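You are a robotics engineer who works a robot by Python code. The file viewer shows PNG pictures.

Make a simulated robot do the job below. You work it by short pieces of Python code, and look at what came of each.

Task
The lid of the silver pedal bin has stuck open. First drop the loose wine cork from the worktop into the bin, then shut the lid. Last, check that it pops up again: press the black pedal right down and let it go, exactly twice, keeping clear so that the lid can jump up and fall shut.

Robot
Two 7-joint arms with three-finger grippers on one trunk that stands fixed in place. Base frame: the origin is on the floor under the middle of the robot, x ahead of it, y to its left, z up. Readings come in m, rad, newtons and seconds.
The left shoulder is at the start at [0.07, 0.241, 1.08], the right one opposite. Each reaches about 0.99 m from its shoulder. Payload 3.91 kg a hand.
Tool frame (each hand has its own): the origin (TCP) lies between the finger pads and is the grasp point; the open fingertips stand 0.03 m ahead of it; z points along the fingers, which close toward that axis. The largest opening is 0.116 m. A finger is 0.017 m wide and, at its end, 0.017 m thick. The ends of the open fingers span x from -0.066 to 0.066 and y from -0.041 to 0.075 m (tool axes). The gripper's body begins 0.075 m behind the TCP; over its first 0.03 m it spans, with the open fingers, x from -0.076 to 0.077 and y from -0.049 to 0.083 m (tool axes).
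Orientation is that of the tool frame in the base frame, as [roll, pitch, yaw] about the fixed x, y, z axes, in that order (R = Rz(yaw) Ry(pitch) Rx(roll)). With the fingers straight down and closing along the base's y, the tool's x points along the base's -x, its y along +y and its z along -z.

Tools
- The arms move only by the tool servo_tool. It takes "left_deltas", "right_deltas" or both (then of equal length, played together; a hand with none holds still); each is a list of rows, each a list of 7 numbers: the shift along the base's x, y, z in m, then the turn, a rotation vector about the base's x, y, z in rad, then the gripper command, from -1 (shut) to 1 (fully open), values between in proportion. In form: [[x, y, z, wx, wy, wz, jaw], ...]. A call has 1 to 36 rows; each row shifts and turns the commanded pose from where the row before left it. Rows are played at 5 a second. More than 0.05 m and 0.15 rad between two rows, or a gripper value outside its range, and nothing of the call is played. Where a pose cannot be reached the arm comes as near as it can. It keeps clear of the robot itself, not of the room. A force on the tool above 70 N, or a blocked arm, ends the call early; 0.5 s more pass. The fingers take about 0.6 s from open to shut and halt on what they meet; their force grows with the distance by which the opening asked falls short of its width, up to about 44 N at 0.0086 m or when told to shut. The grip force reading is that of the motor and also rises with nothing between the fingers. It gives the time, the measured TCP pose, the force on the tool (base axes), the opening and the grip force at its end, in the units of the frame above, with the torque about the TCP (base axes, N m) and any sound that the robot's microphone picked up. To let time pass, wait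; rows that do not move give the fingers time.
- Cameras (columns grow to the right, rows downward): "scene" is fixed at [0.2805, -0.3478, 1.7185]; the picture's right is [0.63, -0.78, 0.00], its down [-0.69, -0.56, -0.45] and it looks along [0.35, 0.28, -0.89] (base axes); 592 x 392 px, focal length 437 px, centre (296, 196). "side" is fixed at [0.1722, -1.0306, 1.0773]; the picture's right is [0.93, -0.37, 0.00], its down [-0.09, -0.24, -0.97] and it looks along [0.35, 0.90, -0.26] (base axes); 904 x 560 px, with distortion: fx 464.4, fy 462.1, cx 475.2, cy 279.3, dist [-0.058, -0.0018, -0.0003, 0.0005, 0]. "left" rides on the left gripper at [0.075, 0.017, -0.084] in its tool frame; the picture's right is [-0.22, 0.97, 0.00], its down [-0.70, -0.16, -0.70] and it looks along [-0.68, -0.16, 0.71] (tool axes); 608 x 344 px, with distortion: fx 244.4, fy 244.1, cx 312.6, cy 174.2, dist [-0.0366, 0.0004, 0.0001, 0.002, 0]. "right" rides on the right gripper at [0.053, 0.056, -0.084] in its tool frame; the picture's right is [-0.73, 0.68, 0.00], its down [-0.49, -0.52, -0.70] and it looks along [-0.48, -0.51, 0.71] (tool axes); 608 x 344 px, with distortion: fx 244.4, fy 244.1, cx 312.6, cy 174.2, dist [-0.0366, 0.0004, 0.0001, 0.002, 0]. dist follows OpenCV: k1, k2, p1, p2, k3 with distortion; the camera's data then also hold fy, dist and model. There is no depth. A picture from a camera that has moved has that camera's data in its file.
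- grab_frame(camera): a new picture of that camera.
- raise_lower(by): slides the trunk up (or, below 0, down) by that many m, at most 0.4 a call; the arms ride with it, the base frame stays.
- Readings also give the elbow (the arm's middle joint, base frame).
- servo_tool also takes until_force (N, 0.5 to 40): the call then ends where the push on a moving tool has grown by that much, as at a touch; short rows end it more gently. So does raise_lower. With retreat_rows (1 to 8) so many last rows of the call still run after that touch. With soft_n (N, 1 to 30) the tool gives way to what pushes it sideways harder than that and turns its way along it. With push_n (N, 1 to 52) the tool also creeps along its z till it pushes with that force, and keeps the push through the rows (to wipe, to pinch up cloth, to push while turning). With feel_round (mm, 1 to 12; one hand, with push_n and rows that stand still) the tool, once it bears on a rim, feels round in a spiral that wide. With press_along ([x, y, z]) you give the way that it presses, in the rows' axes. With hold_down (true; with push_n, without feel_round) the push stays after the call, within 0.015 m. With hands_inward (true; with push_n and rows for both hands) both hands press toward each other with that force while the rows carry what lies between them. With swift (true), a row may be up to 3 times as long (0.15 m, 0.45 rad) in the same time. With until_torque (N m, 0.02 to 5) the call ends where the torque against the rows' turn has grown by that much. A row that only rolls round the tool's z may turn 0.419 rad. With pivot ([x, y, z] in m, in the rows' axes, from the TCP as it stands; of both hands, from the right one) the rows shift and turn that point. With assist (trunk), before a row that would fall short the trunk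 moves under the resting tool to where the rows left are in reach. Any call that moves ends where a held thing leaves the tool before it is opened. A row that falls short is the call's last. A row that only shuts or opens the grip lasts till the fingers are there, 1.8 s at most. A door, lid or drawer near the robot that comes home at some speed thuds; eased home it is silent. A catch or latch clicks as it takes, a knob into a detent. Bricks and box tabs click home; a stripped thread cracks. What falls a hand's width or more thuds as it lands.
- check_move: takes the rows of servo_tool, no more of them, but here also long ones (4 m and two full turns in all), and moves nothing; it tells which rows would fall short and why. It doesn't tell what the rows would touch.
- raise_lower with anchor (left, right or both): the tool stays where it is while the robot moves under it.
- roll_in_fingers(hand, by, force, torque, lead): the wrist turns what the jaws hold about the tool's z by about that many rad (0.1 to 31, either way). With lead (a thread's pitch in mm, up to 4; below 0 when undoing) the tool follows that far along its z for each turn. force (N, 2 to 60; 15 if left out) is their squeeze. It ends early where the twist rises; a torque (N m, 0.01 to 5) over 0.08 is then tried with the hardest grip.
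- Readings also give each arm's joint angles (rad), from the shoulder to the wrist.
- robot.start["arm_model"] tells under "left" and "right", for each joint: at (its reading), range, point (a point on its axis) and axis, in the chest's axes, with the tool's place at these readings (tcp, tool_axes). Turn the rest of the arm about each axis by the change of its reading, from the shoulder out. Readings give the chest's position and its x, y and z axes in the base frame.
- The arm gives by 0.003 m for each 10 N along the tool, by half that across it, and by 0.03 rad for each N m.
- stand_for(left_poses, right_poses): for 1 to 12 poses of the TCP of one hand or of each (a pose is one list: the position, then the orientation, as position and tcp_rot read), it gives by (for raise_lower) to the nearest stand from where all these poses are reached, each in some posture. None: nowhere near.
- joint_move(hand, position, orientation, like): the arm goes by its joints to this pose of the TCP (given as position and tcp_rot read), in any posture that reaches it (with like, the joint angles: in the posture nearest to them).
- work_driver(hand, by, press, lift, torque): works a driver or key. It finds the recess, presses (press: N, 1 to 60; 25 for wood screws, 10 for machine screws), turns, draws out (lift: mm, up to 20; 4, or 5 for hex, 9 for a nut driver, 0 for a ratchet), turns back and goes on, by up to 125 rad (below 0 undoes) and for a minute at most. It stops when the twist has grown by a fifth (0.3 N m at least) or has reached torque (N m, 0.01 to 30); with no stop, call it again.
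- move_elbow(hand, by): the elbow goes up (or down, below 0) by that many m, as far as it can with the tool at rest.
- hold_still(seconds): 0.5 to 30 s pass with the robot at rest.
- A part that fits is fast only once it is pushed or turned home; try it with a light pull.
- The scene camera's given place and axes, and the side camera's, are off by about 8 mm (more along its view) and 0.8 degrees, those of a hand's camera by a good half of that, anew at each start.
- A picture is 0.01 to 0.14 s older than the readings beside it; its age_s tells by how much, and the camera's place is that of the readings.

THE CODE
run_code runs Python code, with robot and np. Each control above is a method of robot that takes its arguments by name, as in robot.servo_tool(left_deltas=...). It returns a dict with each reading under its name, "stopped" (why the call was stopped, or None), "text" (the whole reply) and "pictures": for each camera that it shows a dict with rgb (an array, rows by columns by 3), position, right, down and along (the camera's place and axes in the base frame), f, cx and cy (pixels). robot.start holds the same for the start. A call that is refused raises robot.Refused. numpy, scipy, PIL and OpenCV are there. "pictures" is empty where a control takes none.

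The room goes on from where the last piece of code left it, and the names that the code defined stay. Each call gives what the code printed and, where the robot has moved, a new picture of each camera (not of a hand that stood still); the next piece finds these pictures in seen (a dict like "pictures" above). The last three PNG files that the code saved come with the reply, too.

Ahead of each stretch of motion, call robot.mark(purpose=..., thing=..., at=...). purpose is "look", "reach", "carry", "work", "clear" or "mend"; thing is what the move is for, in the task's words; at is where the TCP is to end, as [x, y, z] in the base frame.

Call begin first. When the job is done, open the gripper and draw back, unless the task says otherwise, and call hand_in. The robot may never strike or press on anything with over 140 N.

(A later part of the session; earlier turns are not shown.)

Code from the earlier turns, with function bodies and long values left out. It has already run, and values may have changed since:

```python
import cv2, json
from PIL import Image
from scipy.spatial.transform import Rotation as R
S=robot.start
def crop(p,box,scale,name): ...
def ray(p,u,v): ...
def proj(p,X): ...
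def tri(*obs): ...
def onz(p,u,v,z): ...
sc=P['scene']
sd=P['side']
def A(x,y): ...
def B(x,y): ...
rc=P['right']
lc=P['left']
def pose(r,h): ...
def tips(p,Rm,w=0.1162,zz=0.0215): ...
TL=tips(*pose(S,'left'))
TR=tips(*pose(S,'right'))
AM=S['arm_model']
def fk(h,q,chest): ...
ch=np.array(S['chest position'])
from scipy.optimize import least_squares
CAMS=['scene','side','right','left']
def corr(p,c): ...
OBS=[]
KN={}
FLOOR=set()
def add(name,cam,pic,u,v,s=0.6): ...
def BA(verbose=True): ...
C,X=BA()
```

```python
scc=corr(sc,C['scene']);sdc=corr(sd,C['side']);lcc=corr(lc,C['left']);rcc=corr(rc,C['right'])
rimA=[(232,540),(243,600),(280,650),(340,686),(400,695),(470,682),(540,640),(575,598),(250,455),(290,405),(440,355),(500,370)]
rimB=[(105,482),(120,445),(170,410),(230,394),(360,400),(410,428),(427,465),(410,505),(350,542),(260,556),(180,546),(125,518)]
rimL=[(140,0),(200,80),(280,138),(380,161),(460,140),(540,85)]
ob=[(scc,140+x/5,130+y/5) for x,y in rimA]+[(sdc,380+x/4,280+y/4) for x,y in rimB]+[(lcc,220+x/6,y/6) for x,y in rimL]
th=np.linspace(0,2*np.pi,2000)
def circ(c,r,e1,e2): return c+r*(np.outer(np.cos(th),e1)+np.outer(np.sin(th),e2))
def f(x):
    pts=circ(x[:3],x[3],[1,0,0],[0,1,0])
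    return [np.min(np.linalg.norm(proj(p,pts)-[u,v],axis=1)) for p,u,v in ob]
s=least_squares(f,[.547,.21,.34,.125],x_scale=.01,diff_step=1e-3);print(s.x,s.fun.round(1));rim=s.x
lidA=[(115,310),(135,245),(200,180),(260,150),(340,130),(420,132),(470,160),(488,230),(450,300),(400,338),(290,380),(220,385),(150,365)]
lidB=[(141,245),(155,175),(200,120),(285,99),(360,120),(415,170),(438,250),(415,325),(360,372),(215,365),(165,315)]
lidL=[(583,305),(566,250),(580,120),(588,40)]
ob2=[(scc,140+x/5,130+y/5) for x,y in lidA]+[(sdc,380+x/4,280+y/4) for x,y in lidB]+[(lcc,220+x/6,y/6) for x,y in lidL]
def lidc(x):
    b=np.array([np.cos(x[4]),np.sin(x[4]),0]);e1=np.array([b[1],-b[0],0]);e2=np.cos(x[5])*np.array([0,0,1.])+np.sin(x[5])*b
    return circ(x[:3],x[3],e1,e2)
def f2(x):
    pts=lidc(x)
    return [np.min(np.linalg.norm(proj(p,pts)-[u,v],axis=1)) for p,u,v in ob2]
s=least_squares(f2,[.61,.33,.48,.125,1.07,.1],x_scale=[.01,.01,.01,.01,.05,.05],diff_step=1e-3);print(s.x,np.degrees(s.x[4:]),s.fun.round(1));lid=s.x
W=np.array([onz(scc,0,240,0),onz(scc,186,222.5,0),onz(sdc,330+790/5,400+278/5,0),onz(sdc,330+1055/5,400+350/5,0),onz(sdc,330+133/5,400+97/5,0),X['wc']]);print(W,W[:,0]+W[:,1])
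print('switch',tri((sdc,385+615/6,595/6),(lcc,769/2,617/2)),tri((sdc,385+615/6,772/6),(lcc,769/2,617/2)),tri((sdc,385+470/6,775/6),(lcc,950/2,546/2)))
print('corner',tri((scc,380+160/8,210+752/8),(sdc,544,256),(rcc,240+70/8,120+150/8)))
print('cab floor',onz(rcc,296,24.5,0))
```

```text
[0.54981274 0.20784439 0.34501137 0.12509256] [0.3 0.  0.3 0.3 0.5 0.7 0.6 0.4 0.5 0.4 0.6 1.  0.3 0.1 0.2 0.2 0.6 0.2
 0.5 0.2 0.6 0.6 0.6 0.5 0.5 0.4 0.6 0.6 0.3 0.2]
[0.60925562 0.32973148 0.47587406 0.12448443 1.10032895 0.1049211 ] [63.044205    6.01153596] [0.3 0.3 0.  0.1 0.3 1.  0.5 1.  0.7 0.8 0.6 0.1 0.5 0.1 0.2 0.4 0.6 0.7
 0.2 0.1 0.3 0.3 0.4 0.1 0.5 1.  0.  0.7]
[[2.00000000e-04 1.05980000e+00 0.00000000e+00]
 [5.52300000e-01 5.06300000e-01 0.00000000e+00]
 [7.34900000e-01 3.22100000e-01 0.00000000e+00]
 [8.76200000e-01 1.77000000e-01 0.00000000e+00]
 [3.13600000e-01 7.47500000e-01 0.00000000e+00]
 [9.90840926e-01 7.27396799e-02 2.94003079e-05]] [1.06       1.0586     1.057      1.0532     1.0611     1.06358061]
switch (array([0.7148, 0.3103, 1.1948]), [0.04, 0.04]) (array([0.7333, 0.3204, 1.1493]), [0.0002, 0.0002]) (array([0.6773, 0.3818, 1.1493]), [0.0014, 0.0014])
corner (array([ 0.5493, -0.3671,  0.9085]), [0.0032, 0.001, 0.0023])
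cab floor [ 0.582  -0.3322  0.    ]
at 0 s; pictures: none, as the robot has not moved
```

```python
R0=np.diag([-1.,1,-1])
def ori(yaw,tilt=0,az=243):
    # yaw about vertical from the start orientation; wrist leaned by tilt toward azimuth az
    a=np.radians(az);ax=np.cross([0,0,1],[np.cos(a),np.sin(a),0])
    return R.from_rotvec(ax*np.radians(tilt)).as_matrix()@R.from_euler('z',yaw,degrees=True).as_matrix()@R0
def ik(h,q,p,Rm,chest,it=60,k=0.0):
    q=np.array(q,float);rg=np.array(AM[h]['range'])
    for _ in range(it):
        pp,RR,pts,ax=fk(h,q,chest)
        e=np.r_[p-pp,0.3*R.from_matrix(Rm@RR.T).as_rotvec()]
        if np.linalg.norm(e)<2e-4: break
        J=np.vstack([np.cross(ax,pp-pts).T,0.3*ax.T])
        w=np.where((q<=rg[:,0]+1e-3)|(q>=rg[:,1]-1e-3),1,1.)
        dq=J.T@np.linalg.solve(J@J.T+1e-4*np.eye(6),e)
        lim=((q<=rg[:,0]+1e-3)&(dq<0))|((q>=rg[:,1]-1e-3)&(dq>0))
        if lim.any():
            J[:,lim]=0;dq=J.T@np.linalg.solve(J@J.T+1e-4*np.eye(6),e)
        q=np.clip(q+dq*min(1,0.2/np.abs(dq).max()),rg[:,0],rg[:,1])
    return q,np.linalg.norm(e)
def track(h,q,keys,n=15):
    out=[]
    for (p0,Ra,z0),(p1,Rb,z1) in zip(keys[:-1],keys[1:]):
        rv=R.from_matrix(Rb@Ra.T).as_rotvec();em=0
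        for t in np.linspace(0,1,n+1)[1:]:
            c=np.array([ch[0],ch[1],z0+(z1-z0)*t])
            q,e=ik(h,q,np.array(p0)+(np.array(p1)-p0)*t,R.from_rotvec(rv*t).as_matrix()@Ra,c);em=max(em,e)
        pts=fk(h,q,c)[2]
        print('  q',q.round(2),'err',round(em,4),'elbow',pts[3].round(2),'wrist',pts[5].round(2))
    return q
pR,RR=pose(S,'right')
for yA,yB in [(-60,-60),(-60,-10),(-90,-180),(-110,-200)]:
    print(yA,yB)
    track('right',AM['right']['at'],[(pR,RR,1.08),([.651,-.365,1.05],ori(yA),1.08),([.651,-.365,.952],ori(yA),1.08),([.6,-.2,1.0],ori(yA),1.08),([.52,.08,.85],ori(yB,30,240),1.08),([.54,.19,.37],ori(yB,30,240),.78),([.42,-.05,.4],ori(yB,40,240),.78),([.47,.055,.06],ori(yB,42,240),.78)])
```

```text
-60 -60
  q [ 2.3   0.83  0.93  1.4   1.4   1.96 -2.32] err 0.0 elbow [ 0.28 -0.5   1.25] wrist [ 0.65 -0.37  1.28]
  q [ 2.16  0.9   0.94  1.5   1.39  1.77 -2.17] err 0.0 elbow [ 0.29 -0.51  1.21] wrist [ 0.65 -0.37  1.18]
  q [ 2.2   0.74  1.08  1.7   1.46  1.8  -1.82] err 0.0002 elbow [ 0.32 -0.47  1.24] wrist [ 0.6  -0.2   1.22]
  q [ 1.77  0.51  1.28  2.04  1.08  1.01 -0.72] err 0.0 elbow [ 0.4  -0.39  1.14] wrist [ 0.46 -0.02  1.04]
  q [ 1.44  0.14  1.18  1.61  0.84  0.85 -0.57] err 0.0 elbow [ 0.44 -0.26  0.72] wrist [0.48 0.09 0.56]
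  q [ 1.44  0.96  1.03  2.35  0.31  0.71 -0.41] err 0.0 elbow [ 0.3  -0.53  0.73] wrist [ 0.35 -0.18  0.57]
  q [ 0.69  0.35  1.3   1.21 -0.1   0.24 -0.1 ] err 0.0 elbow [ 0.29 -0.34  0.5 ] wrist [ 0.39 -0.08  0.23]
-60 -10
  q [ 2.3   0.83  0.93  1.4   1.4   1.96 -2.32] err 0.0 elbow [ 0.28 -0.5   1.25] wrist [ 0.65 -0.37  1.28]
  q [ 2.16  0.9   0.94  1.5   1.39  1.77 -2.17] err 0.0 elbow [ 0.29 -0.51  1.21] wrist [ 0.65 -0.37  1.18]
  q [ 2.2   0.74  1.08  1.7   1.46  1.8  -1.82] err 0.0002 elbow [ 0.32 -0.47  1.24] wrist [ 0.6  -0.2   1.22]
  q [ 1.8   0.5   1.24  2.04  1.11  0.97 -1.58] err 0.0 elbow [ 0.4  -0.39  1.15] wrist [ 0.46 -0.02  1.04]
  q [ 1.47  0.13  1.15  1.61  0.86  0.82 -1.42] err 0.0 elbow [ 0.44 -0.26  0.73] wrist [0.48 0.09 0.56]
  q [ 1.48  0.95  0.99  2.35  0.3   0.7  -1.24] err 0.0 elbow [ 0.31 -0.53  0.74] wrist [ 0.35 -0.18  0.57]
  q [ 0.7   0.35  1.29  1.21 -0.13  0.24 -0.93] err 0.0 elbow [ 0.29 -0.34  0.5 ] wrist [ 0.39 -0.08  0.23]
-90 -180
  q [ 2.3   0.83  0.94  1.4   1.39  1.96 -1.8 ] err 0.0 elbow [ 0.28 -0.5   1.25] wrist [ 0.65 -0.37  1.28]
  q [ 2.16  0.9   0.95  1.5   1.39  1.77 -1.65] err 0.0 elbow [ 0.29 -0.51  1.2 ] wrist [ 0.65 -0.37  1.18]
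  q [ 2.2   0.74  1.09  1.7   1.45  1.81 -1.3 ] err 0.0002 elbow [ 0.32 -0.47  1.24] wrist [ 0.6  -0.2   1.22]
  q [1.72 0.52 1.33 2.04 1.05 1.06 1.35] err 0.0 elbow [ 0.41 -0.4   1.12] wrist [ 0.46 -0.02  1.04]
  q [1.41 0.15 1.22 1.62 0.81 0.89 1.48] err 0.0 elbow [ 0.43 -0.27  0.71] wrist [0.48 0.09 0.56]
  q [1.4  0.98 1.07 2.35 0.33 0.73 1.64] err 0.0 elbow [ 0.3  -0.53  0.73] wrist [ 0.35 -0.18  0.57]
  q [ 0.67  0.35  1.32  1.21 -0.07  0.24  1.94] err 0.0 elbow [ 0.29 -0.34  0.5 ] wrist [ 0.39 -0.08  0.23]
-110 -200
  q [ 2.3   0.83  0.95  1.4   1.39  1.97 -1.45] err 0.0 elbow [ 0.28 -0.5   1.24] wrist [ 0.65 -0.37  1.28]
  q [ 2.15  0.9   0.96  1.5   1.38  1.78 -1.3 ] err 0.0 elbow [ 0.29 -0.51  1.2 ] wrist [ 0.65 -0.37  1.18]
  q [ 2.19  0.74  1.1   1.7   1.44  1.81 -0.95] err 0.0002 elbow [ 0.32 -0.47  1.24] wrist [ 0.6  -0.2   1.22]
  q [1.71 0.52 1.33 2.04 1.04 1.06 1.69] err 0.0 elbow [ 0.41 -0.4   1.12] wrist [ 0.46 -0.02  1.04]
  q [1.4  0.16 1.23 1.62 0.8  0.89 1.83] err 0.0 elbow [ 0.43 -0.27  0.71] wrist [0.48 0.09 0.56]
  q [1.39 0.98 1.08 2.35 0.33 0.73 1.98] err 0.0 elbow [ 0.29 -0.53  0.72] wrist [ 0.35 -0.18  0.57]
  q [ 0.67  0.35  1.33  1.21 -0.06  0.24  2.28] err 0.0 elbow [ 0.29 -0.34  0.5 ] wrist [ 0.39 -0.08  0.23]
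at 0 s; pictures: none, as the robot has not moved
```

```python
from scipy.interpolate import CubicSpline
from scipy.spatial.transform import Slerp
def jaw(w): return float(np.clip(2*w/0.1162-1,-1,1))
def rows_from(ps,Rs,js):
    return [list(map(float,np.r_[ps[i+1]-ps[i],R.from_matrix(Rs[i+1]@Rs[i].T).as_rotvec(),js[i+1]])) for i in range(len(ps)-1)]
def ease(n,ramp=0.25):
    t=np.linspace(0,1,2001);v=np.minimum(1,np.minimum(t,1-t)/ramp);s=np.cumsum(v);s=(s-s[0])/(s[-1]-s[0])
    return np.interp(np.linspace(0,1,n+1),t,s)
def path(pts,Ra,Rb,j0,j1,vmax=0.042,wmax=0.125,n=None,rspan=(0,1),ramp=0.25,full=False):
    pts=np.array(pts,float);d=np.r_[0,np.cumsum(np.linalg.norm(np.diff(pts,axis=0),axis=1))]
    cs=CubicSpline(d/d[-1],pts,bc_type='natural');u=np.linspace(0,1,400);Q=cs(u);L=np.r_[0,np.cumsum(np.linalg.norm(np.diff(Q,axis=0),axis=1))]
    rv=R.from_matrix(Rb@Ra.T).as_rotvec()
    if n is None: n=int(np.ceil(max(L[-1]/vmax,np.linalg.norm(rv)/wmax/(rspan[1]-rspan[0]),2)/(1-ramp)))
    s=ease(n,ramp);ps=cs(np.interp(s*L[-1],L,u))
    sr=np.clip((s-rspan[0])/(rspan[1]-rspan[0]),0,1)
    Rs=[R.from_rotvec(rv*t).as_matrix()@Ra for t in sr];js=j0+(j1-j0)*s
    rows=rows_from(ps,Rs,js)
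    return (rows,ps,Rs) if full else rows
def show(r,h=None):
    print(r['text'])
cork=np.array([0.651,-0.365])
goal=np.r_[cork,1.02]
rows=path([pR,[0.615,-0.305,1.125],goal],RR,ori(-35),1,jaw(0.075),rspan=(0,0.85))
print(len(rows));print(robot.check_move(right_deltas=rows)['text'])
robot.mark(purpose='reach',thing='wine cork',at=[0.651,-0.365,0.952])
r=robot.servo_tool(right_deltas=rows);show(r)
```

```text
12
every row is in reach
time_s: 3.5
left_position: [0.5654, 0.2908, 1.1326]
left_tcp_rot: [3.139, -0.002, -3.141]
left_wrist_force: [0.4, -0.1, -0.1]
left_torque: [0.01, -0.03, 0.02]
left_gripper_width: 0.1162
left_finger_force: 0.0
left_joint angles: [2.927, -0.014, -0.133, 1.637, 0.494, -1.536, 0.311]
left_elbow: [0.1829, 0.2395, 1.4346]
right_position: [0.6509, -0.365, 1.0217]
right_tcp_rot: [-3.141, 0.003, 2.536]
right_wrist_force: [0.3, 1.3, 0.2]
right_torque: [0.03, 0.03, 0.01]
right_gripper_width: 0.0743
right_finger_force: 0.0
right_joint angles: [2.292, 0.857, 0.92, 1.452, 1.407, 1.897, -2.702]
right_elbow: [0.2827, -0.504, 1.2384]
right joints allow a turn about the tool's z of: [5.76, -0.175]
trunk travel left (down, up): [-0.617, 0.223]
chest position: [0.0046, -0.0007, 1.0796]
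chest axes: [[1.0, 0.0, -0.0038], [0.0, 1.0, 0.0008], [0.0038, -0.0008, 1.0]]
at 4 s; pictures: scene, right, side
```

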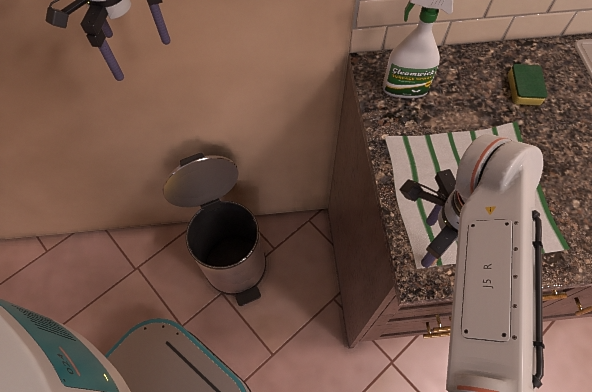

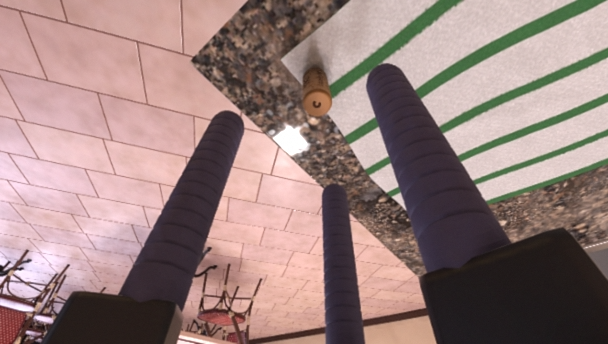

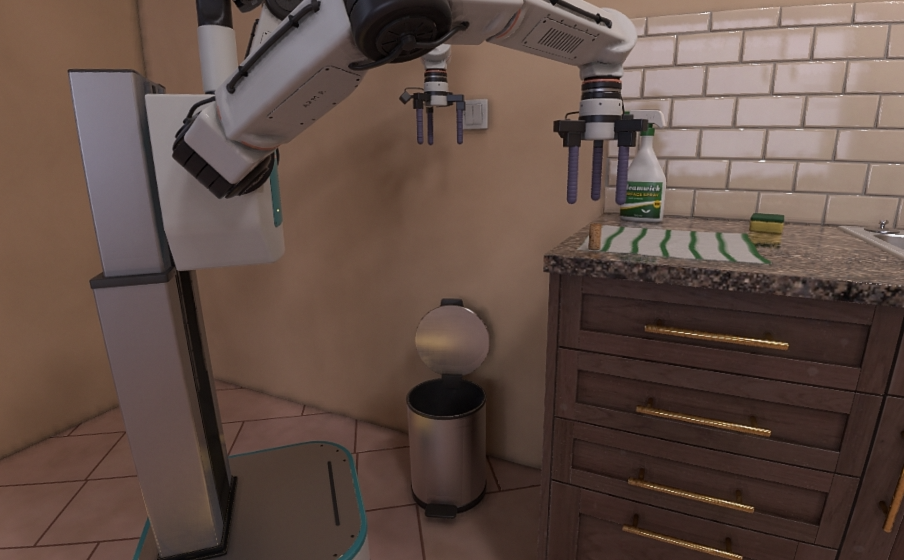

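```python
r1=r;P1=dict(seen)
crop(P1['right'],(270,40,370,140),8,'a.png')
crop(P1['side'],(545,160,645,260),8,'b.png')
crop(P1['scene'],(150,140,350,360),4,'c.png')
T1=tips(*pose(r,'right'),w=r['right_gripper_width'])
print((proj(corr(P1['right'],C['right']),[X['ct'],X['cb'],X['t1']])-[270,40])*8)
print(proj(corr(P1['right'],C['right']),T1))
print((proj(sdc,T1)-[545,160])*8)
```

```text
[[380.08014916 513.24283859]
 [363.09597257 318.26981483]
 [ 79.42220142 158.04374403]]
[[388.77489513  87.5817357 ]
 [231.08538887 130.63473792]
 [336.88443131 198.49905595]]
[[415.10579857 290.19980289]
 [224.17326055 315.77646336]
 [616.82855082 322.22973957]]
at 4 s; pictures: a.png, b.png, c.png
```

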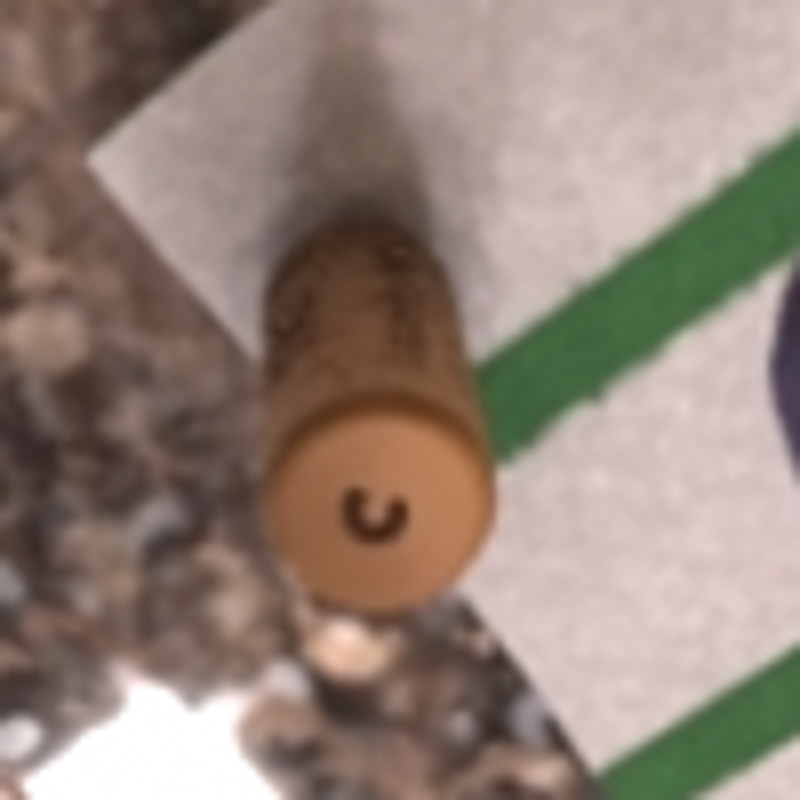

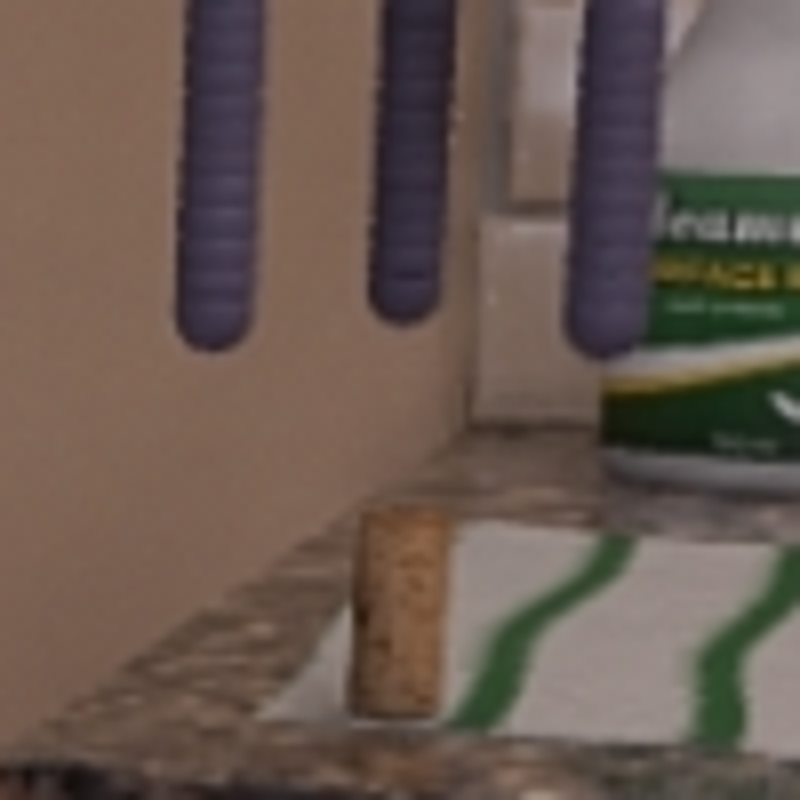

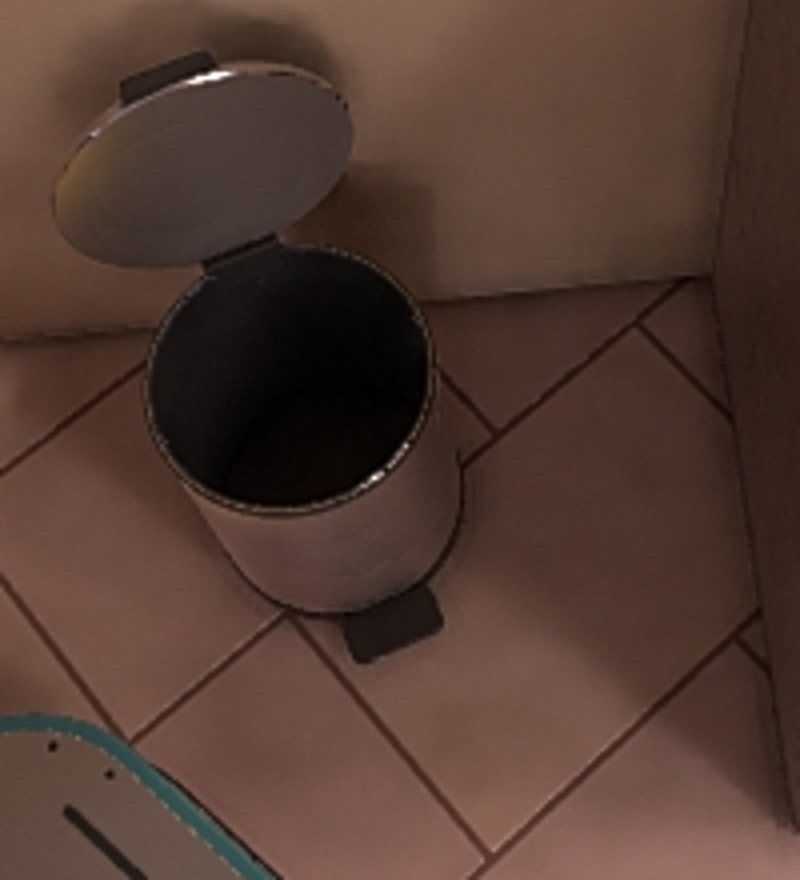

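```python
p,Rm=pose(r,'right')
rows=path([p,[0.6508,-0.3652,0.952]],Rm,ori(-35),jaw(0.075),jaw(0.05),n=4)
rows+=[[0,0,0,0,0,0,jaw(0.03)],[0,0,0,0,0,0,jaw(0.014)]]
r=robot.servo_tool(right_deltas=rows);show(r)
```

```text
time_s: 5.6
left_position: [0.5654, 0.2908, 1.1326]
left_tcp_rot: [3.139, -0.002, -3.141]
left_wrist_force: [0.2, 0.2, -0.4]
left_mean force: [0.08, 0.21, 0.19]
left_torque: [0.02, -0.02, 0.03]
left_gripper_width: 0.1162
left_finger_force: 0.0
left_joint angles: [2.927, -0.014, -0.133, 1.637, 0.494, -1.536, 0.311]
left_elbow: [0.1829, 0.2395, 1.4346]
right_position: [0.6502, -0.3649, 0.9514]
right_tcp_rot: [3.14, -0.003, 2.53]
right_wrist_force: [0.2, 0.0, 1.0]
right_mean force: [0.17, -0.16, 0.48]
right_torque: [-0.02, 0.0, 0.04]
right_gripper_width: 0.0196
right_finger_force: 26.1
right_joint angles: [2.189, 0.899, 0.925, 1.515, 1.407, 1.759, -2.599]
right_elbow: [0.2855, -0.5123, 1.2079]
right joints allow a turn about the tool's z of: [5.585, -0.349]
trunk travel left (down, up): [-0.617, 0.223]
chest position: [0.0047, -0.0007, 1.0796]
chest axes: [[1.0, 0.0, -0.0038], [0.0, 1.0, 0.0008], [0.0038, -0.0008, 1.0]]
at 6 s; pictures: scene, right, side
```

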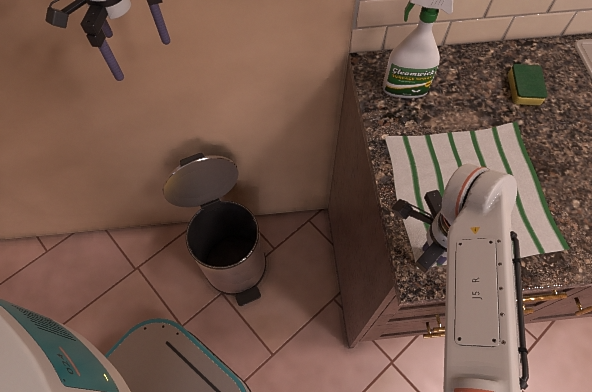

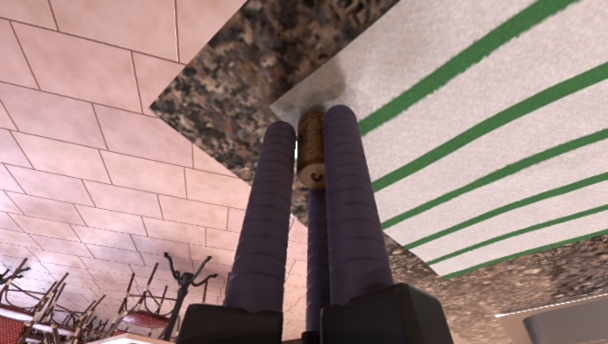

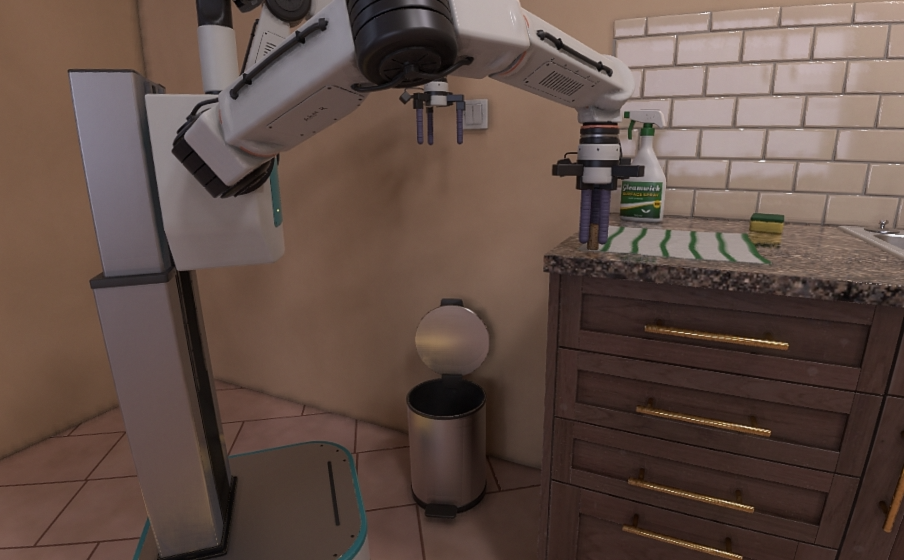

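```python
s2=np.sqrt(.5)
def dcab(p):
    p=np.atleast_2d(p);u=(p[:,0]+p[:,1])*s2;v=(p[:,0]-p[:,1])*s2
    return np.linalg.norm(np.stack([np.maximum(0.182*s2-u,0),np.maximum(0.916*s2-v,0),np.maximum(p[:,2]-0.912,0)],1),axis=1)
def dwall(p): p=np.atleast_2d(p);return (1.058-p[:,0]-p[:,1])*s2
def dbase(p):
    p=np.atleast_2d(p);return np.linalg.norm(np.stack([np.maximum(p[:,0]-0.255,0),np.maximum(abs(p[:,1])-0.25,0),np.maximum(p[:,2]-0.26,0)],1),axis=1)
def spheres(h,q,c):
    pp,RR_,pts,ax=fk(h,q,c);out=[]
    d=pts[5]-pts[4];d/=np.linalg.norm(d);f0=pts[4]+d*((pts[3]-pts[4])@d)
    out+=[np.r_[pts[3]+ax[3]*t,0.06] for t in(-.04,0,.04)]
    out+=[np.r_[f0+(pts[5]-f0)*t,0.055] for t in np.linspace(0.1,1,8)]
    out+=[np.r_[pts[1]+(pts[3]-pts[1])*t,0.075] for t in np.linspace(0,.85,6)]
    out+=[np.r_[pp-RR_[:,2]*t,0.04] for t in(.17,.13)]
    out+=[np.r_[pp+RR_@np.array([.075*np.cos(a),.075*np.sin(a),-.087]),0.02] for a in np.linspace(0,6.28,9)[:-1]]
    return np.array(out)
def sim(h,q,ps,Rs,zs,every=3):
    zs=np.broadcast_to(zs,len(ps));Q=[]
    for i,(p,Rm,z) in enumerate(zip(ps,Rs,zs)):
        c=np.array([ch[0],ch[1],z]);q,e=ik(h,q,p,Rm,c);sp=spheres(h,q,c);Q.append(q)
        if i%every==0 or i==len(ps)-1: print(i,p.round(2),'q',q.round(2),'e',round(e,3),'elb',sp[1,:3].round(2),'cab %.3f wall %.3f base %.3f'%((dcab(sp[:,:3])-sp[:,3]).min(),(dwall(sp[:,:3])-sp[:,3]).min(),(dbase(sp[:,:3])-sp[:,3]).min()))
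    return Q
p,Rm=pose(r,'right');jc=jaw(0.014)
RB=ori(25,25,240)
rows,ps,Rs=path([p,p+[-0.003,0.004,0.03],[0.61,-0.27,1.015],[0.555,-0.06,0.95],[0.535,0.12,0.79],[0.538,0.185,0.665]],Rm,RB,jc,jc,rspan=(0.08,1),full=True)
print(len(rows))
Q=sim('right',r['right_joint angles'],ps,Rs,1.08,2)
zs=np.linspace(1.08,0.78,7)
Q2=sim('right',Q[-1],[ps[-1]+[0,0,z-1.08] for z in zs],[RB]*7,zs,1)
print(robot.check_move(right_deltas=rows)['text'])
```

```text
24
0 [ 0.65 -0.36  0.95] q [ 2.18  0.89  0.92  1.5   1.41  1.75 -2.61] e 0.0 elb [ 0.29 -0.51  1.21] cab 0.106 wall 0.453 base 0.746
2 [ 0.65 -0.36  0.97] q [ 2.2   0.89  0.92  1.49  1.41  1.78 -2.62] e 0.0 elb [ 0.29 -0.51  1.21] cab 0.120 wall 0.453 base 0.746
4 [ 0.64 -0.35  1.  ] q [ 2.26  0.87  0.93  1.51  1.42  1.84 -2.62] e 0.0 elb [ 0.28 -0.51  1.23] cab 0.155 wall 0.446 base 0.746
6 [ 0.61 -0.28  1.01] q [ 2.28  0.86  1.    1.66  1.44  1.81 -2.54] e 0.0 elb [ 0.28 -0.5   1.24] cab 0.167 wall 0.425 base 0.746
8 [ 0.59 -0.2   1.01] q [ 2.25  0.82  1.09  1.8   1.47  1.7  -2.41] e 0.0 elb [ 0.29 -0.49  1.24] cab 0.162 wall 0.396 base 0.746
10 [ 0.57 -0.13  0.98] q [ 2.17  0.74  1.16  1.9   1.48  1.57 -2.29] e 0.0 elb [ 0.32 -0.47  1.24] cab 0.158 wall 0.358 base 0.746
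12 [ 0.55 -0.05  0.95] q [ 2.08  0.63  1.2   1.94  1.44  1.42 -2.18] e 0.0 elb [ 0.35 -0.43  1.23] cab 0.166 wall 0.319 base 0.746
14 [0.54 0.02 0.9 ] q [ 1.98  0.49  1.22  1.94  1.37  1.28 -2.1 ] e 0.0 elb [ 0.39 -0.39  1.21] cab 0.190 wall 0.283 base 0.718
16 [0.54 0.08 0.84] q [ 1.87  0.35  1.2   1.89  1.26  1.15 -2.04] e 0.0 elb [ 0.42 -0.34  1.18] cab 0.201 wall 0.249 base 0.657
18 [0.53 0.13 0.78] q [ 1.75  0.23  1.16  1.8   1.15  1.03 -2.02] e 0.0 elb [ 0.43 -0.29  1.14] cab 0.164 wall 0.221 base 0.589
20 [0.54 0.16 0.72] q [ 1.64  0.14  1.11  1.69  1.07  0.91 -2.04] e 0.0 elb [ 0.44 -0.26  1.09] cab 0.140 wall 0.203 base 0.528
22 [0.54 0.18 0.68] q [ 1.56  0.09  1.09  1.61  1.03  0.85 -2.06] e 0.0 elb [ 0.44 -0.24  1.06] cab 0.131 wall 0.192 base 0.491
24 [0.54 0.18 0.66] q [ 1.54  0.07  1.08  1.58  1.02  0.82 -2.08] e 0.0 elb [ 0.44 -0.24  1.05] cab 0.129 wall 0.187 base 0.479
0 [0.54 0.18 0.66] q [ 1.54  0.07  1.08  1.58  1.02  0.82 -2.08] e 0.0 elb [ 0.44 -0.24  1.05] cab 0.129 wall 0.187 base 0.479
1 [0.54 0.18 0.62] q [ 1.54  0.07  1.08  1.58  1.02  0.82 -2.08] e 0.0 elb [ 0.44 -0.24  1.  ] cab 0.106 wall 0.187 base 0.434
2 [0.54 0.18 0.57] q [ 1.54  0.07  1.08  1.58  1.02  0.82 -2.08] e 0.0 elb [ 0.44 -0.24  0.95] cab 0.096 wall 0.187 base 0.390
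3 [0.54 0.18 0.52] q [ 1.54  0.07  1.08  1.58  1.02  0.82 -2.08] e 0.0 elb [ 0.44 -0.24  0.9 ] cab 0.095 wall 0.187 base 0.347
4 [0.54 0.18 0.46] q [ 1.54  0.07  1.08  1.58  1.02  0.82 -2.08] e 0.0 elb [ 0.44 -0.24  0.85] cab 0.095 wall 0.187 base 0.306
5 [0.54 0.18 0.42] q [ 1.54  0.07  1.08  1.58  1.02  0.82 -2.08] e 0.0 elb [ 0.44 -0.24  0.8 ] cab 0.095 wall 0.187 base 0.268
6 [0.54 0.18 0.36] q [ 1.54  0.07  1.08  1.58  1.02  0.82 -2.08] e 0.0 elb [ 0.44 -0.24  0.75] cab 0.095 wall 0.187 base 0.234
every row is in reach
at 6 s; pictures: scene, side
```

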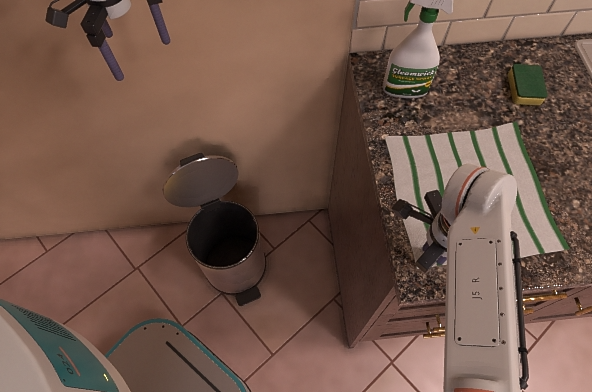

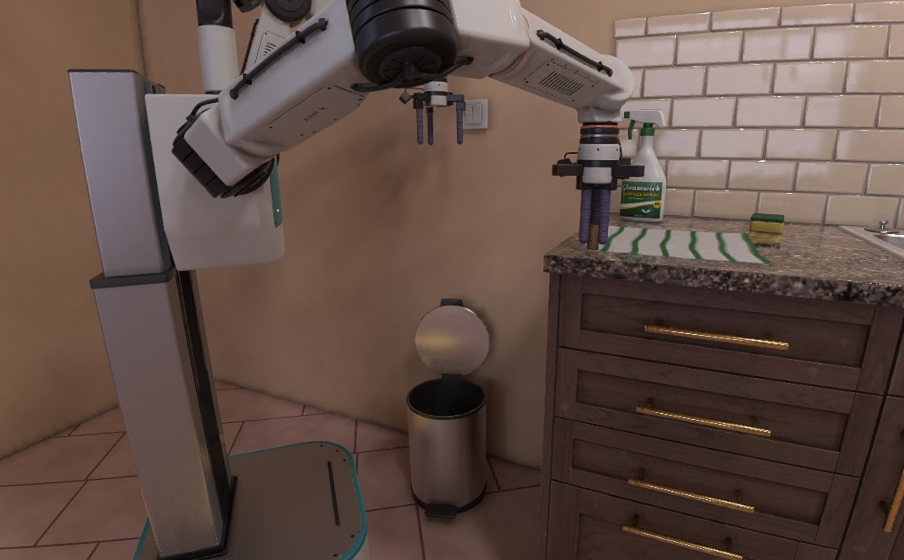

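```python
robot.mark(purpose='carry',thing='wine cork',at=[0.538,0.185,0.365])
r=robot.servo_tool(right_deltas=rows);show(r)
sp=spheres('right',r['right_joint angles'],np.array(r['chest position'])-[0,0,0.3]);print((dcab(sp[:,:3])-sp[:,3]).min())
```

```text
time_s: 11.4
left_position: [0.5664, 0.2928, 1.1309]
left_tcp_rot: [3.14, -0.002, -3.141]
left_wrist_force: [-0.6, -0.1, 0.4]
left_torque: [-0.03, -0.02, 0.01]
left_gripper_width: 0.1162
left_finger_force: 0.0
left_joint angles: [2.927, -0.014, -0.133, 1.637, 0.494, -1.538, 0.311]
left_elbow: [0.1829, 0.2395, 1.4346]
right_position: [0.537, 0.1851, 0.6662]
right_tcp_rot: [2.88, 0.352, -2.759]
right_wrist_force: [0.5, -0.3, 0.7]
right_torque: [0.04, 0.02, -0.01]
right_gripper_width: 0.0196
right_finger_force: 26.7
right_joint angles: [1.55, 0.075, 1.082, 1.595, 1.002, 0.833, -2.053]
right_elbow: [0.4393, -0.2403, 1.057]
right joints allow a turn about the tool's z of: [6.109, -1.222]
trunk travel left (down, up): [-0.617, 0.223]
chest position: [0.0039, 0.001, 1.0785]
chest axes: [[1.0, 0.0, -0.0039], [0.0, 1.0, -0.0009], [0.0039, 0.0009, 1.0]]
0.09498786602467094
at 11 s; pictures: scene, right, side
```

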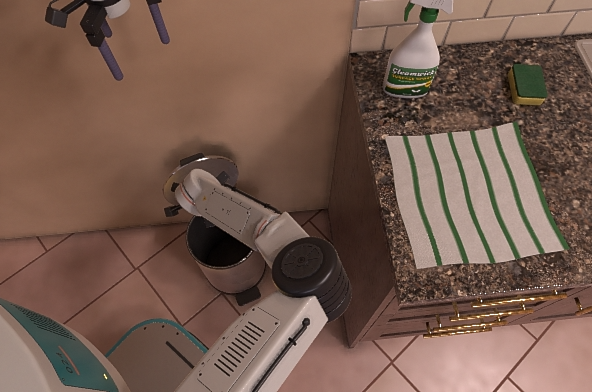

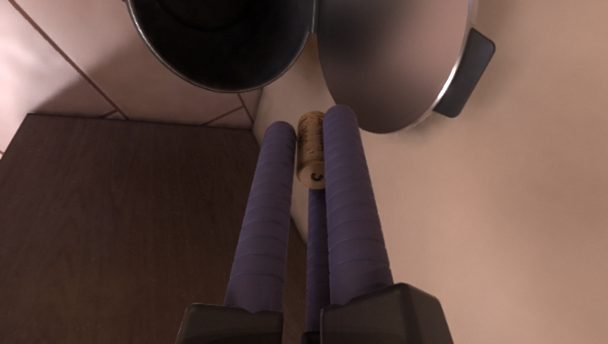

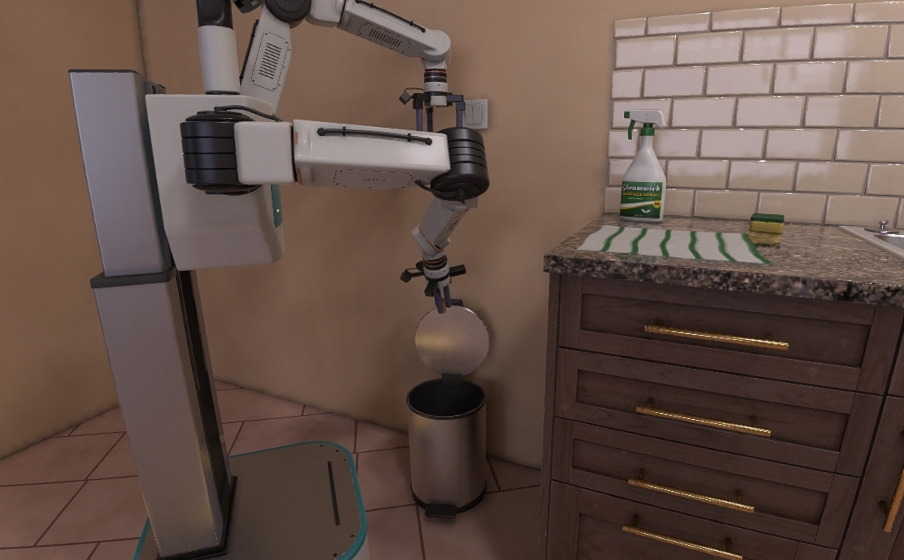

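```python
r2=r;P2=dict(seen)
def overlay(p,sets,box,scale,name,gain=1.0):
    im=Image.fromarray(np.clip(255*(p['rgb']/255.)**(1/gain),0,255).astype(np.uint8)).crop(box);im=np.array(im.resize((int(im.width*scale),int(im.height*scale)),Image.BICUBIC))
    for pts in sets:
        for u,v in (proj(p,pts)-box[:2])*scale:
            if abs(u)<5000 and abs(v)<5000: cv2.circle(im,(int(u),int(v)),2,(0,255,0),-1)
    Image.fromarray(im).save(name)
rimpts=circ(rim[:3],rim[3],[1,0,0],[0,1,0])[::40];lidpts=lidc(lid)[::40]
overlay(corr(P2['right'],C['right']),[rimpts,lidpts,[X['tabL'],X['tabR']]],(100,0,520,150),3,'a.png',1.4)
```

```text
at 11 s; pictures: a.png
```

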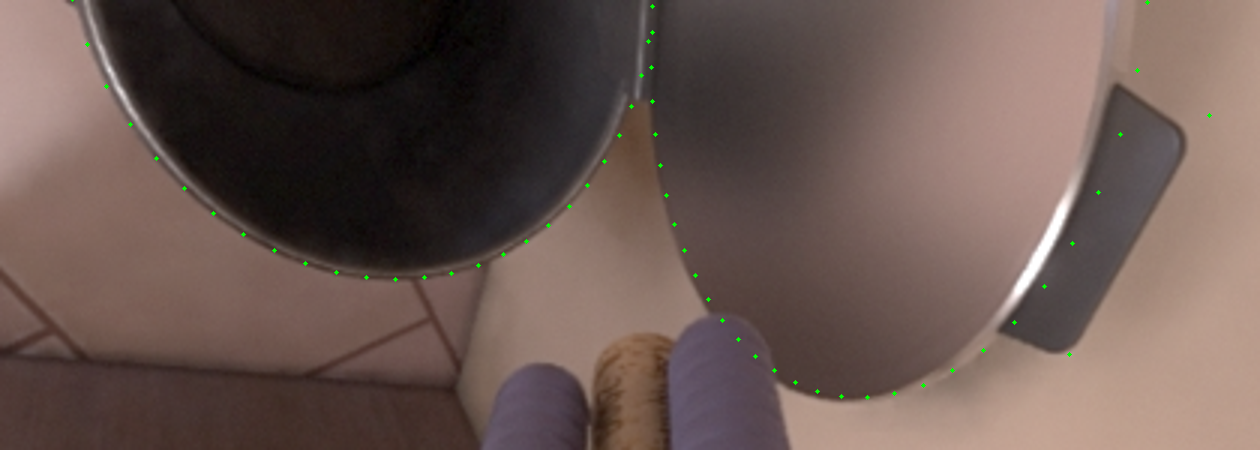

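```python
r=robot.raise_lower(by=-0.31);show(r)
```

```text
time_s: 15.7
left_position: [0.5656, 0.2937, 0.8214]
left_tcp_rot: [3.14, -0.002, -3.141]
left_wrist_force: [0.2, -0.3, -0.2]
left_torque: [0.0, -0.02, 0.02]
left_gripper_width: 0.1162
left_finger_force: 0.0
left_joint angles: [2.923, -0.016, -0.134, 1.637, 0.496, -1.532, 0.307]
left_elbow: [0.1822, 0.2385, 1.1268]
right_position: [0.5355, 0.1848, 0.3562]
right_tcp_rot: [2.88, 0.35, -2.759]
right_wrist_force: [-0.3, 0.6, 0.0]
right_torque: [0.02, 0.01, 0.01]
right_gripper_width: 0.0196
right_finger_force: 26.4
right_joint angles: [1.536, 0.079, 1.091, 1.592, 0.991, 0.84, -2.063]
right_elbow: [0.4403, -0.2409, 0.7456]
trunk travel left (down, up): [-0.307, 0.533]
chest position: [0.0024, 0.0009, 0.7712]
chest axes: [[1.0, 0.0, -0.0039], [0.0, 1.0, -0.0009], [0.0039, 0.0009, 1.0]]
at 16 s; pictures: scene, right, left, side
```

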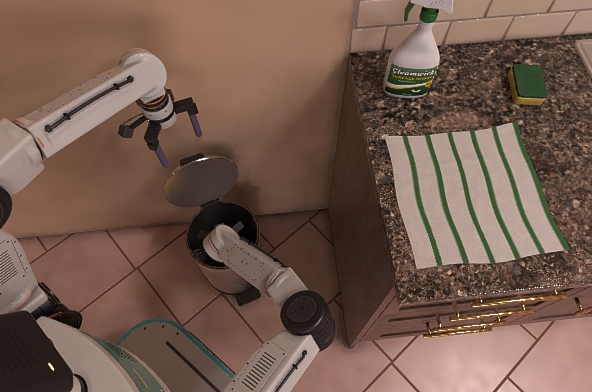

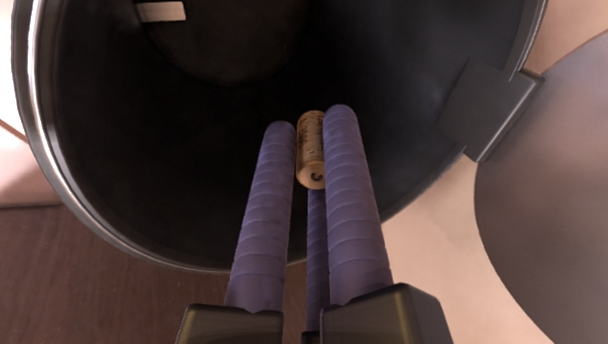

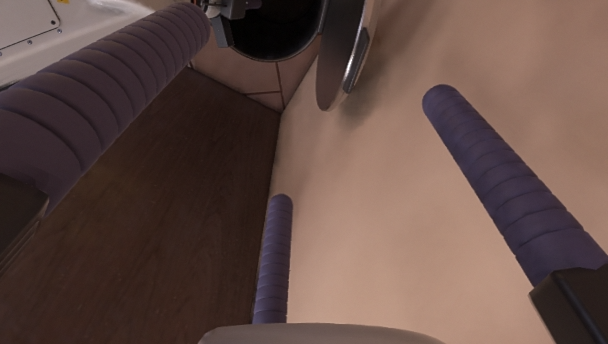

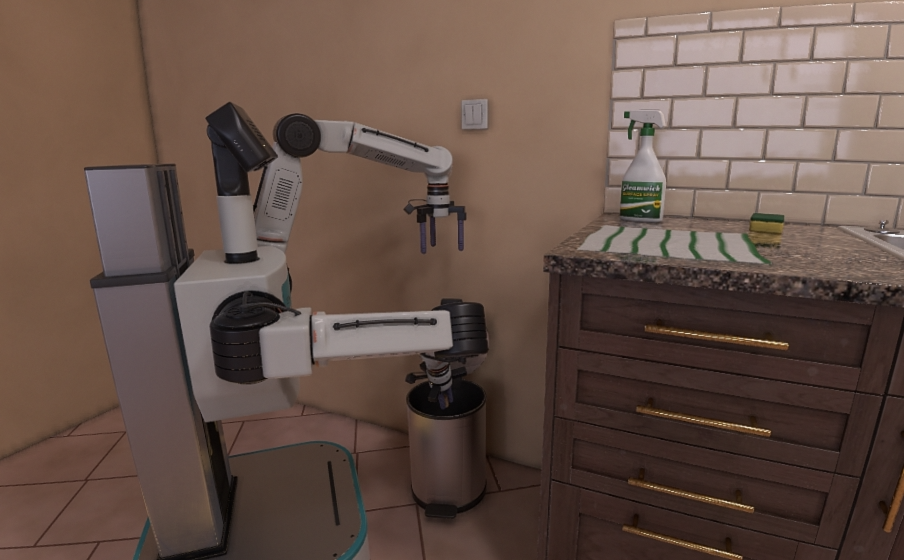

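```python
r3=r;P3=dict(seen)
rc3=corr(P3['right'],C['right'])
overlay(rc3,[],(100,0,340,110),5,'a.png',2.0)
for uv in [(136,4),(141,22),(182,2),(185,19)]: print(onz(rc3,*uv,0.03))
overlay(corr(P3['left'],C['left']),[lidpts,[X['tabL'],X['tabR']]],(280,0,420,130),6,'b.png',1.4)
```

```text
[0.4919 0.109  0.03  ]
[0.5088 0.099  0.03  ]
[0.5154 0.1555 0.03  ]
[0.532  0.1458 0.03  ]
at 16 s; pictures: a.png, b.png
```

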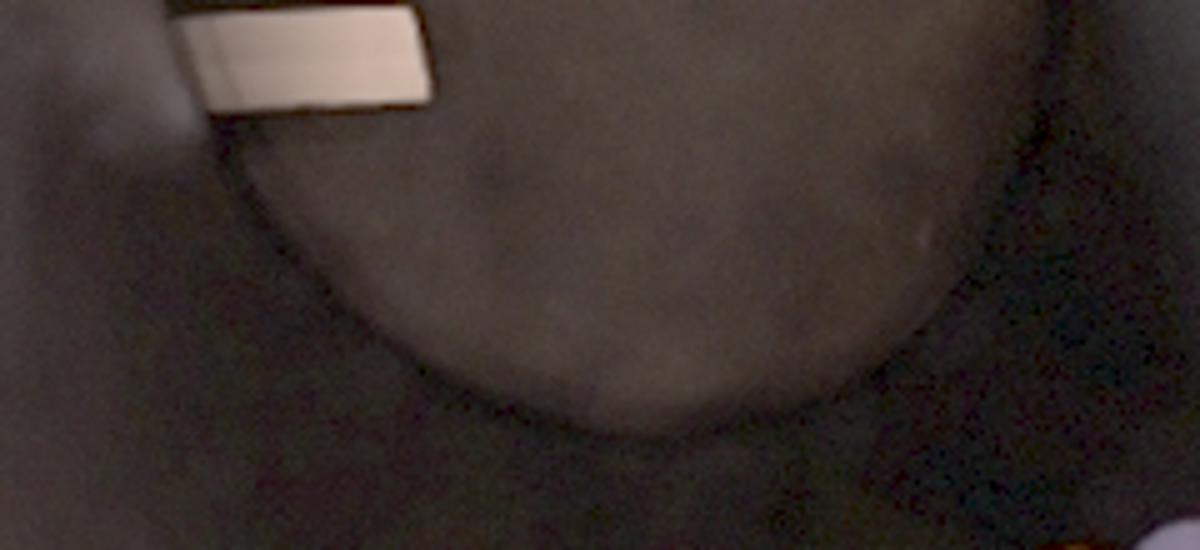

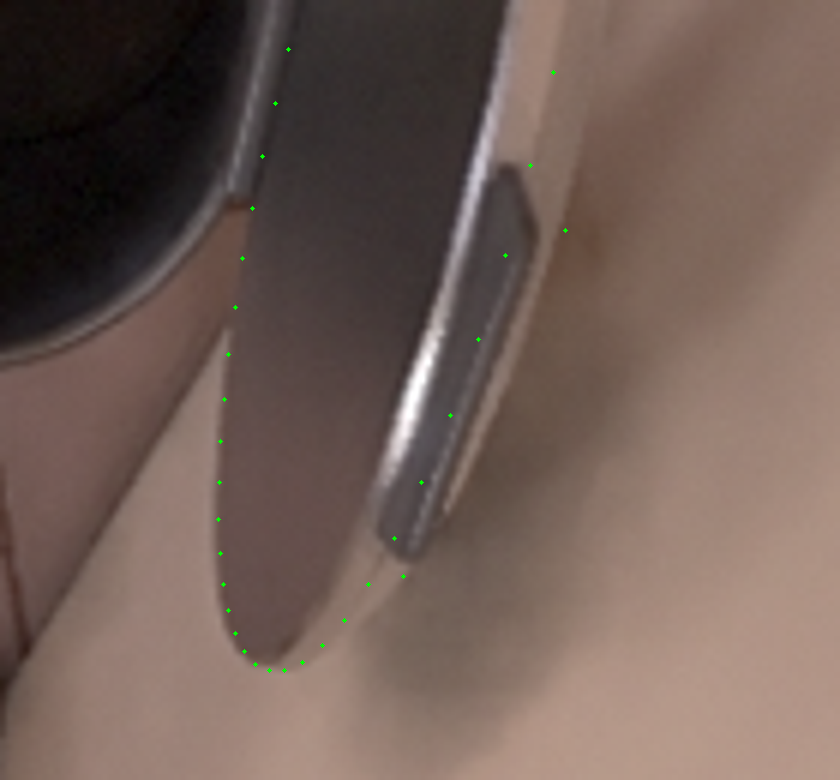

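```python
robot.mark(purpose='clear',thing='wine cork',at=list(r['right_position']))
r=robot.servo_tool(right_deltas=[[0,0,0,0,0,0,jaw(0.06)]]);show(r)
```

```text
time_s: 16.3
left_position: [0.5656, 0.2937, 0.8211]
left_tcp_rot: [3.14, -0.002, -3.141]
left_wrist_force: [0.0, 0.0, -0.7]
left_mean force: [0.0, -0.05, -0.02]
left_torque: [-0.04, 0.0, 0.01]
left_gripper_width: 0.1162
left_finger_force: 0.0
left_joint angles: [2.922, -0.016, -0.134, 1.637, 0.494, -1.531, 0.307]
left_elbow: [0.1822, 0.2385, 1.1268]
right_position: [0.536, 0.1852, 0.3564]
right_tcp_rot: [2.88, 0.35, -2.759]
right_wrist_force: [0.0, 0.2, 0.1]
right_mean force: [0.18, 0.18, -0.11]
right_torque: [0.01, 0.0, 0.01]
right_gripper_width: 0.0597
right_finger_force: 0.9
right_joint angles: [1.536, 0.077, 1.091, 1.588, 0.997, 0.841, -2.066]
right_elbow: [0.4409, -0.2402, 0.7425]
right joints allow a turn about the tool's z of: [6.109, -1.222]
trunk travel left (down, up): [-0.307, 0.533]
chest position: [0.0024, 0.0009, 0.7712]
chest axes: [[1.0, 0.0, -0.0039], [0.0, 1.0, -0.0009], [0.0039, 0.0009, 1.0]]
heard: thud
at 16 s; pictures: scene, right, side
```

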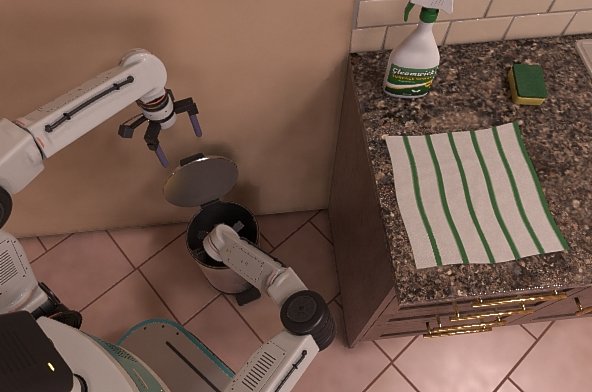

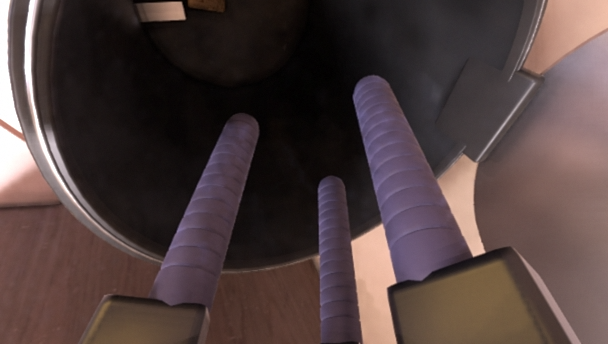

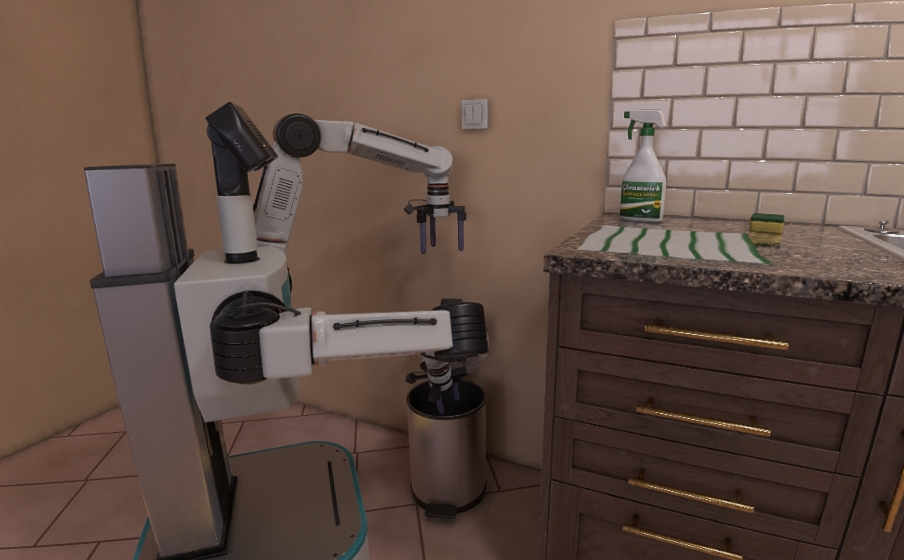

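```python
r4=r;P4=dict(seen)
overlay(corr(P4['right'],C['right']),[],(420,30,580,190),6,'a.png',1.3)
overlay(corr(P2['right'],C['right']),[],(410,10,520,135),8,'b.png',1.3)
overlay(sdc,[],(425,290,480,390),10,'c.png',1.5) if False else None
overlay(corr(P1['side'],C['side']),[],(410,290,495,400),9,'c.png',1.5)
```

```text
at 16 s; pictures: a.png, b.png, c.png
```

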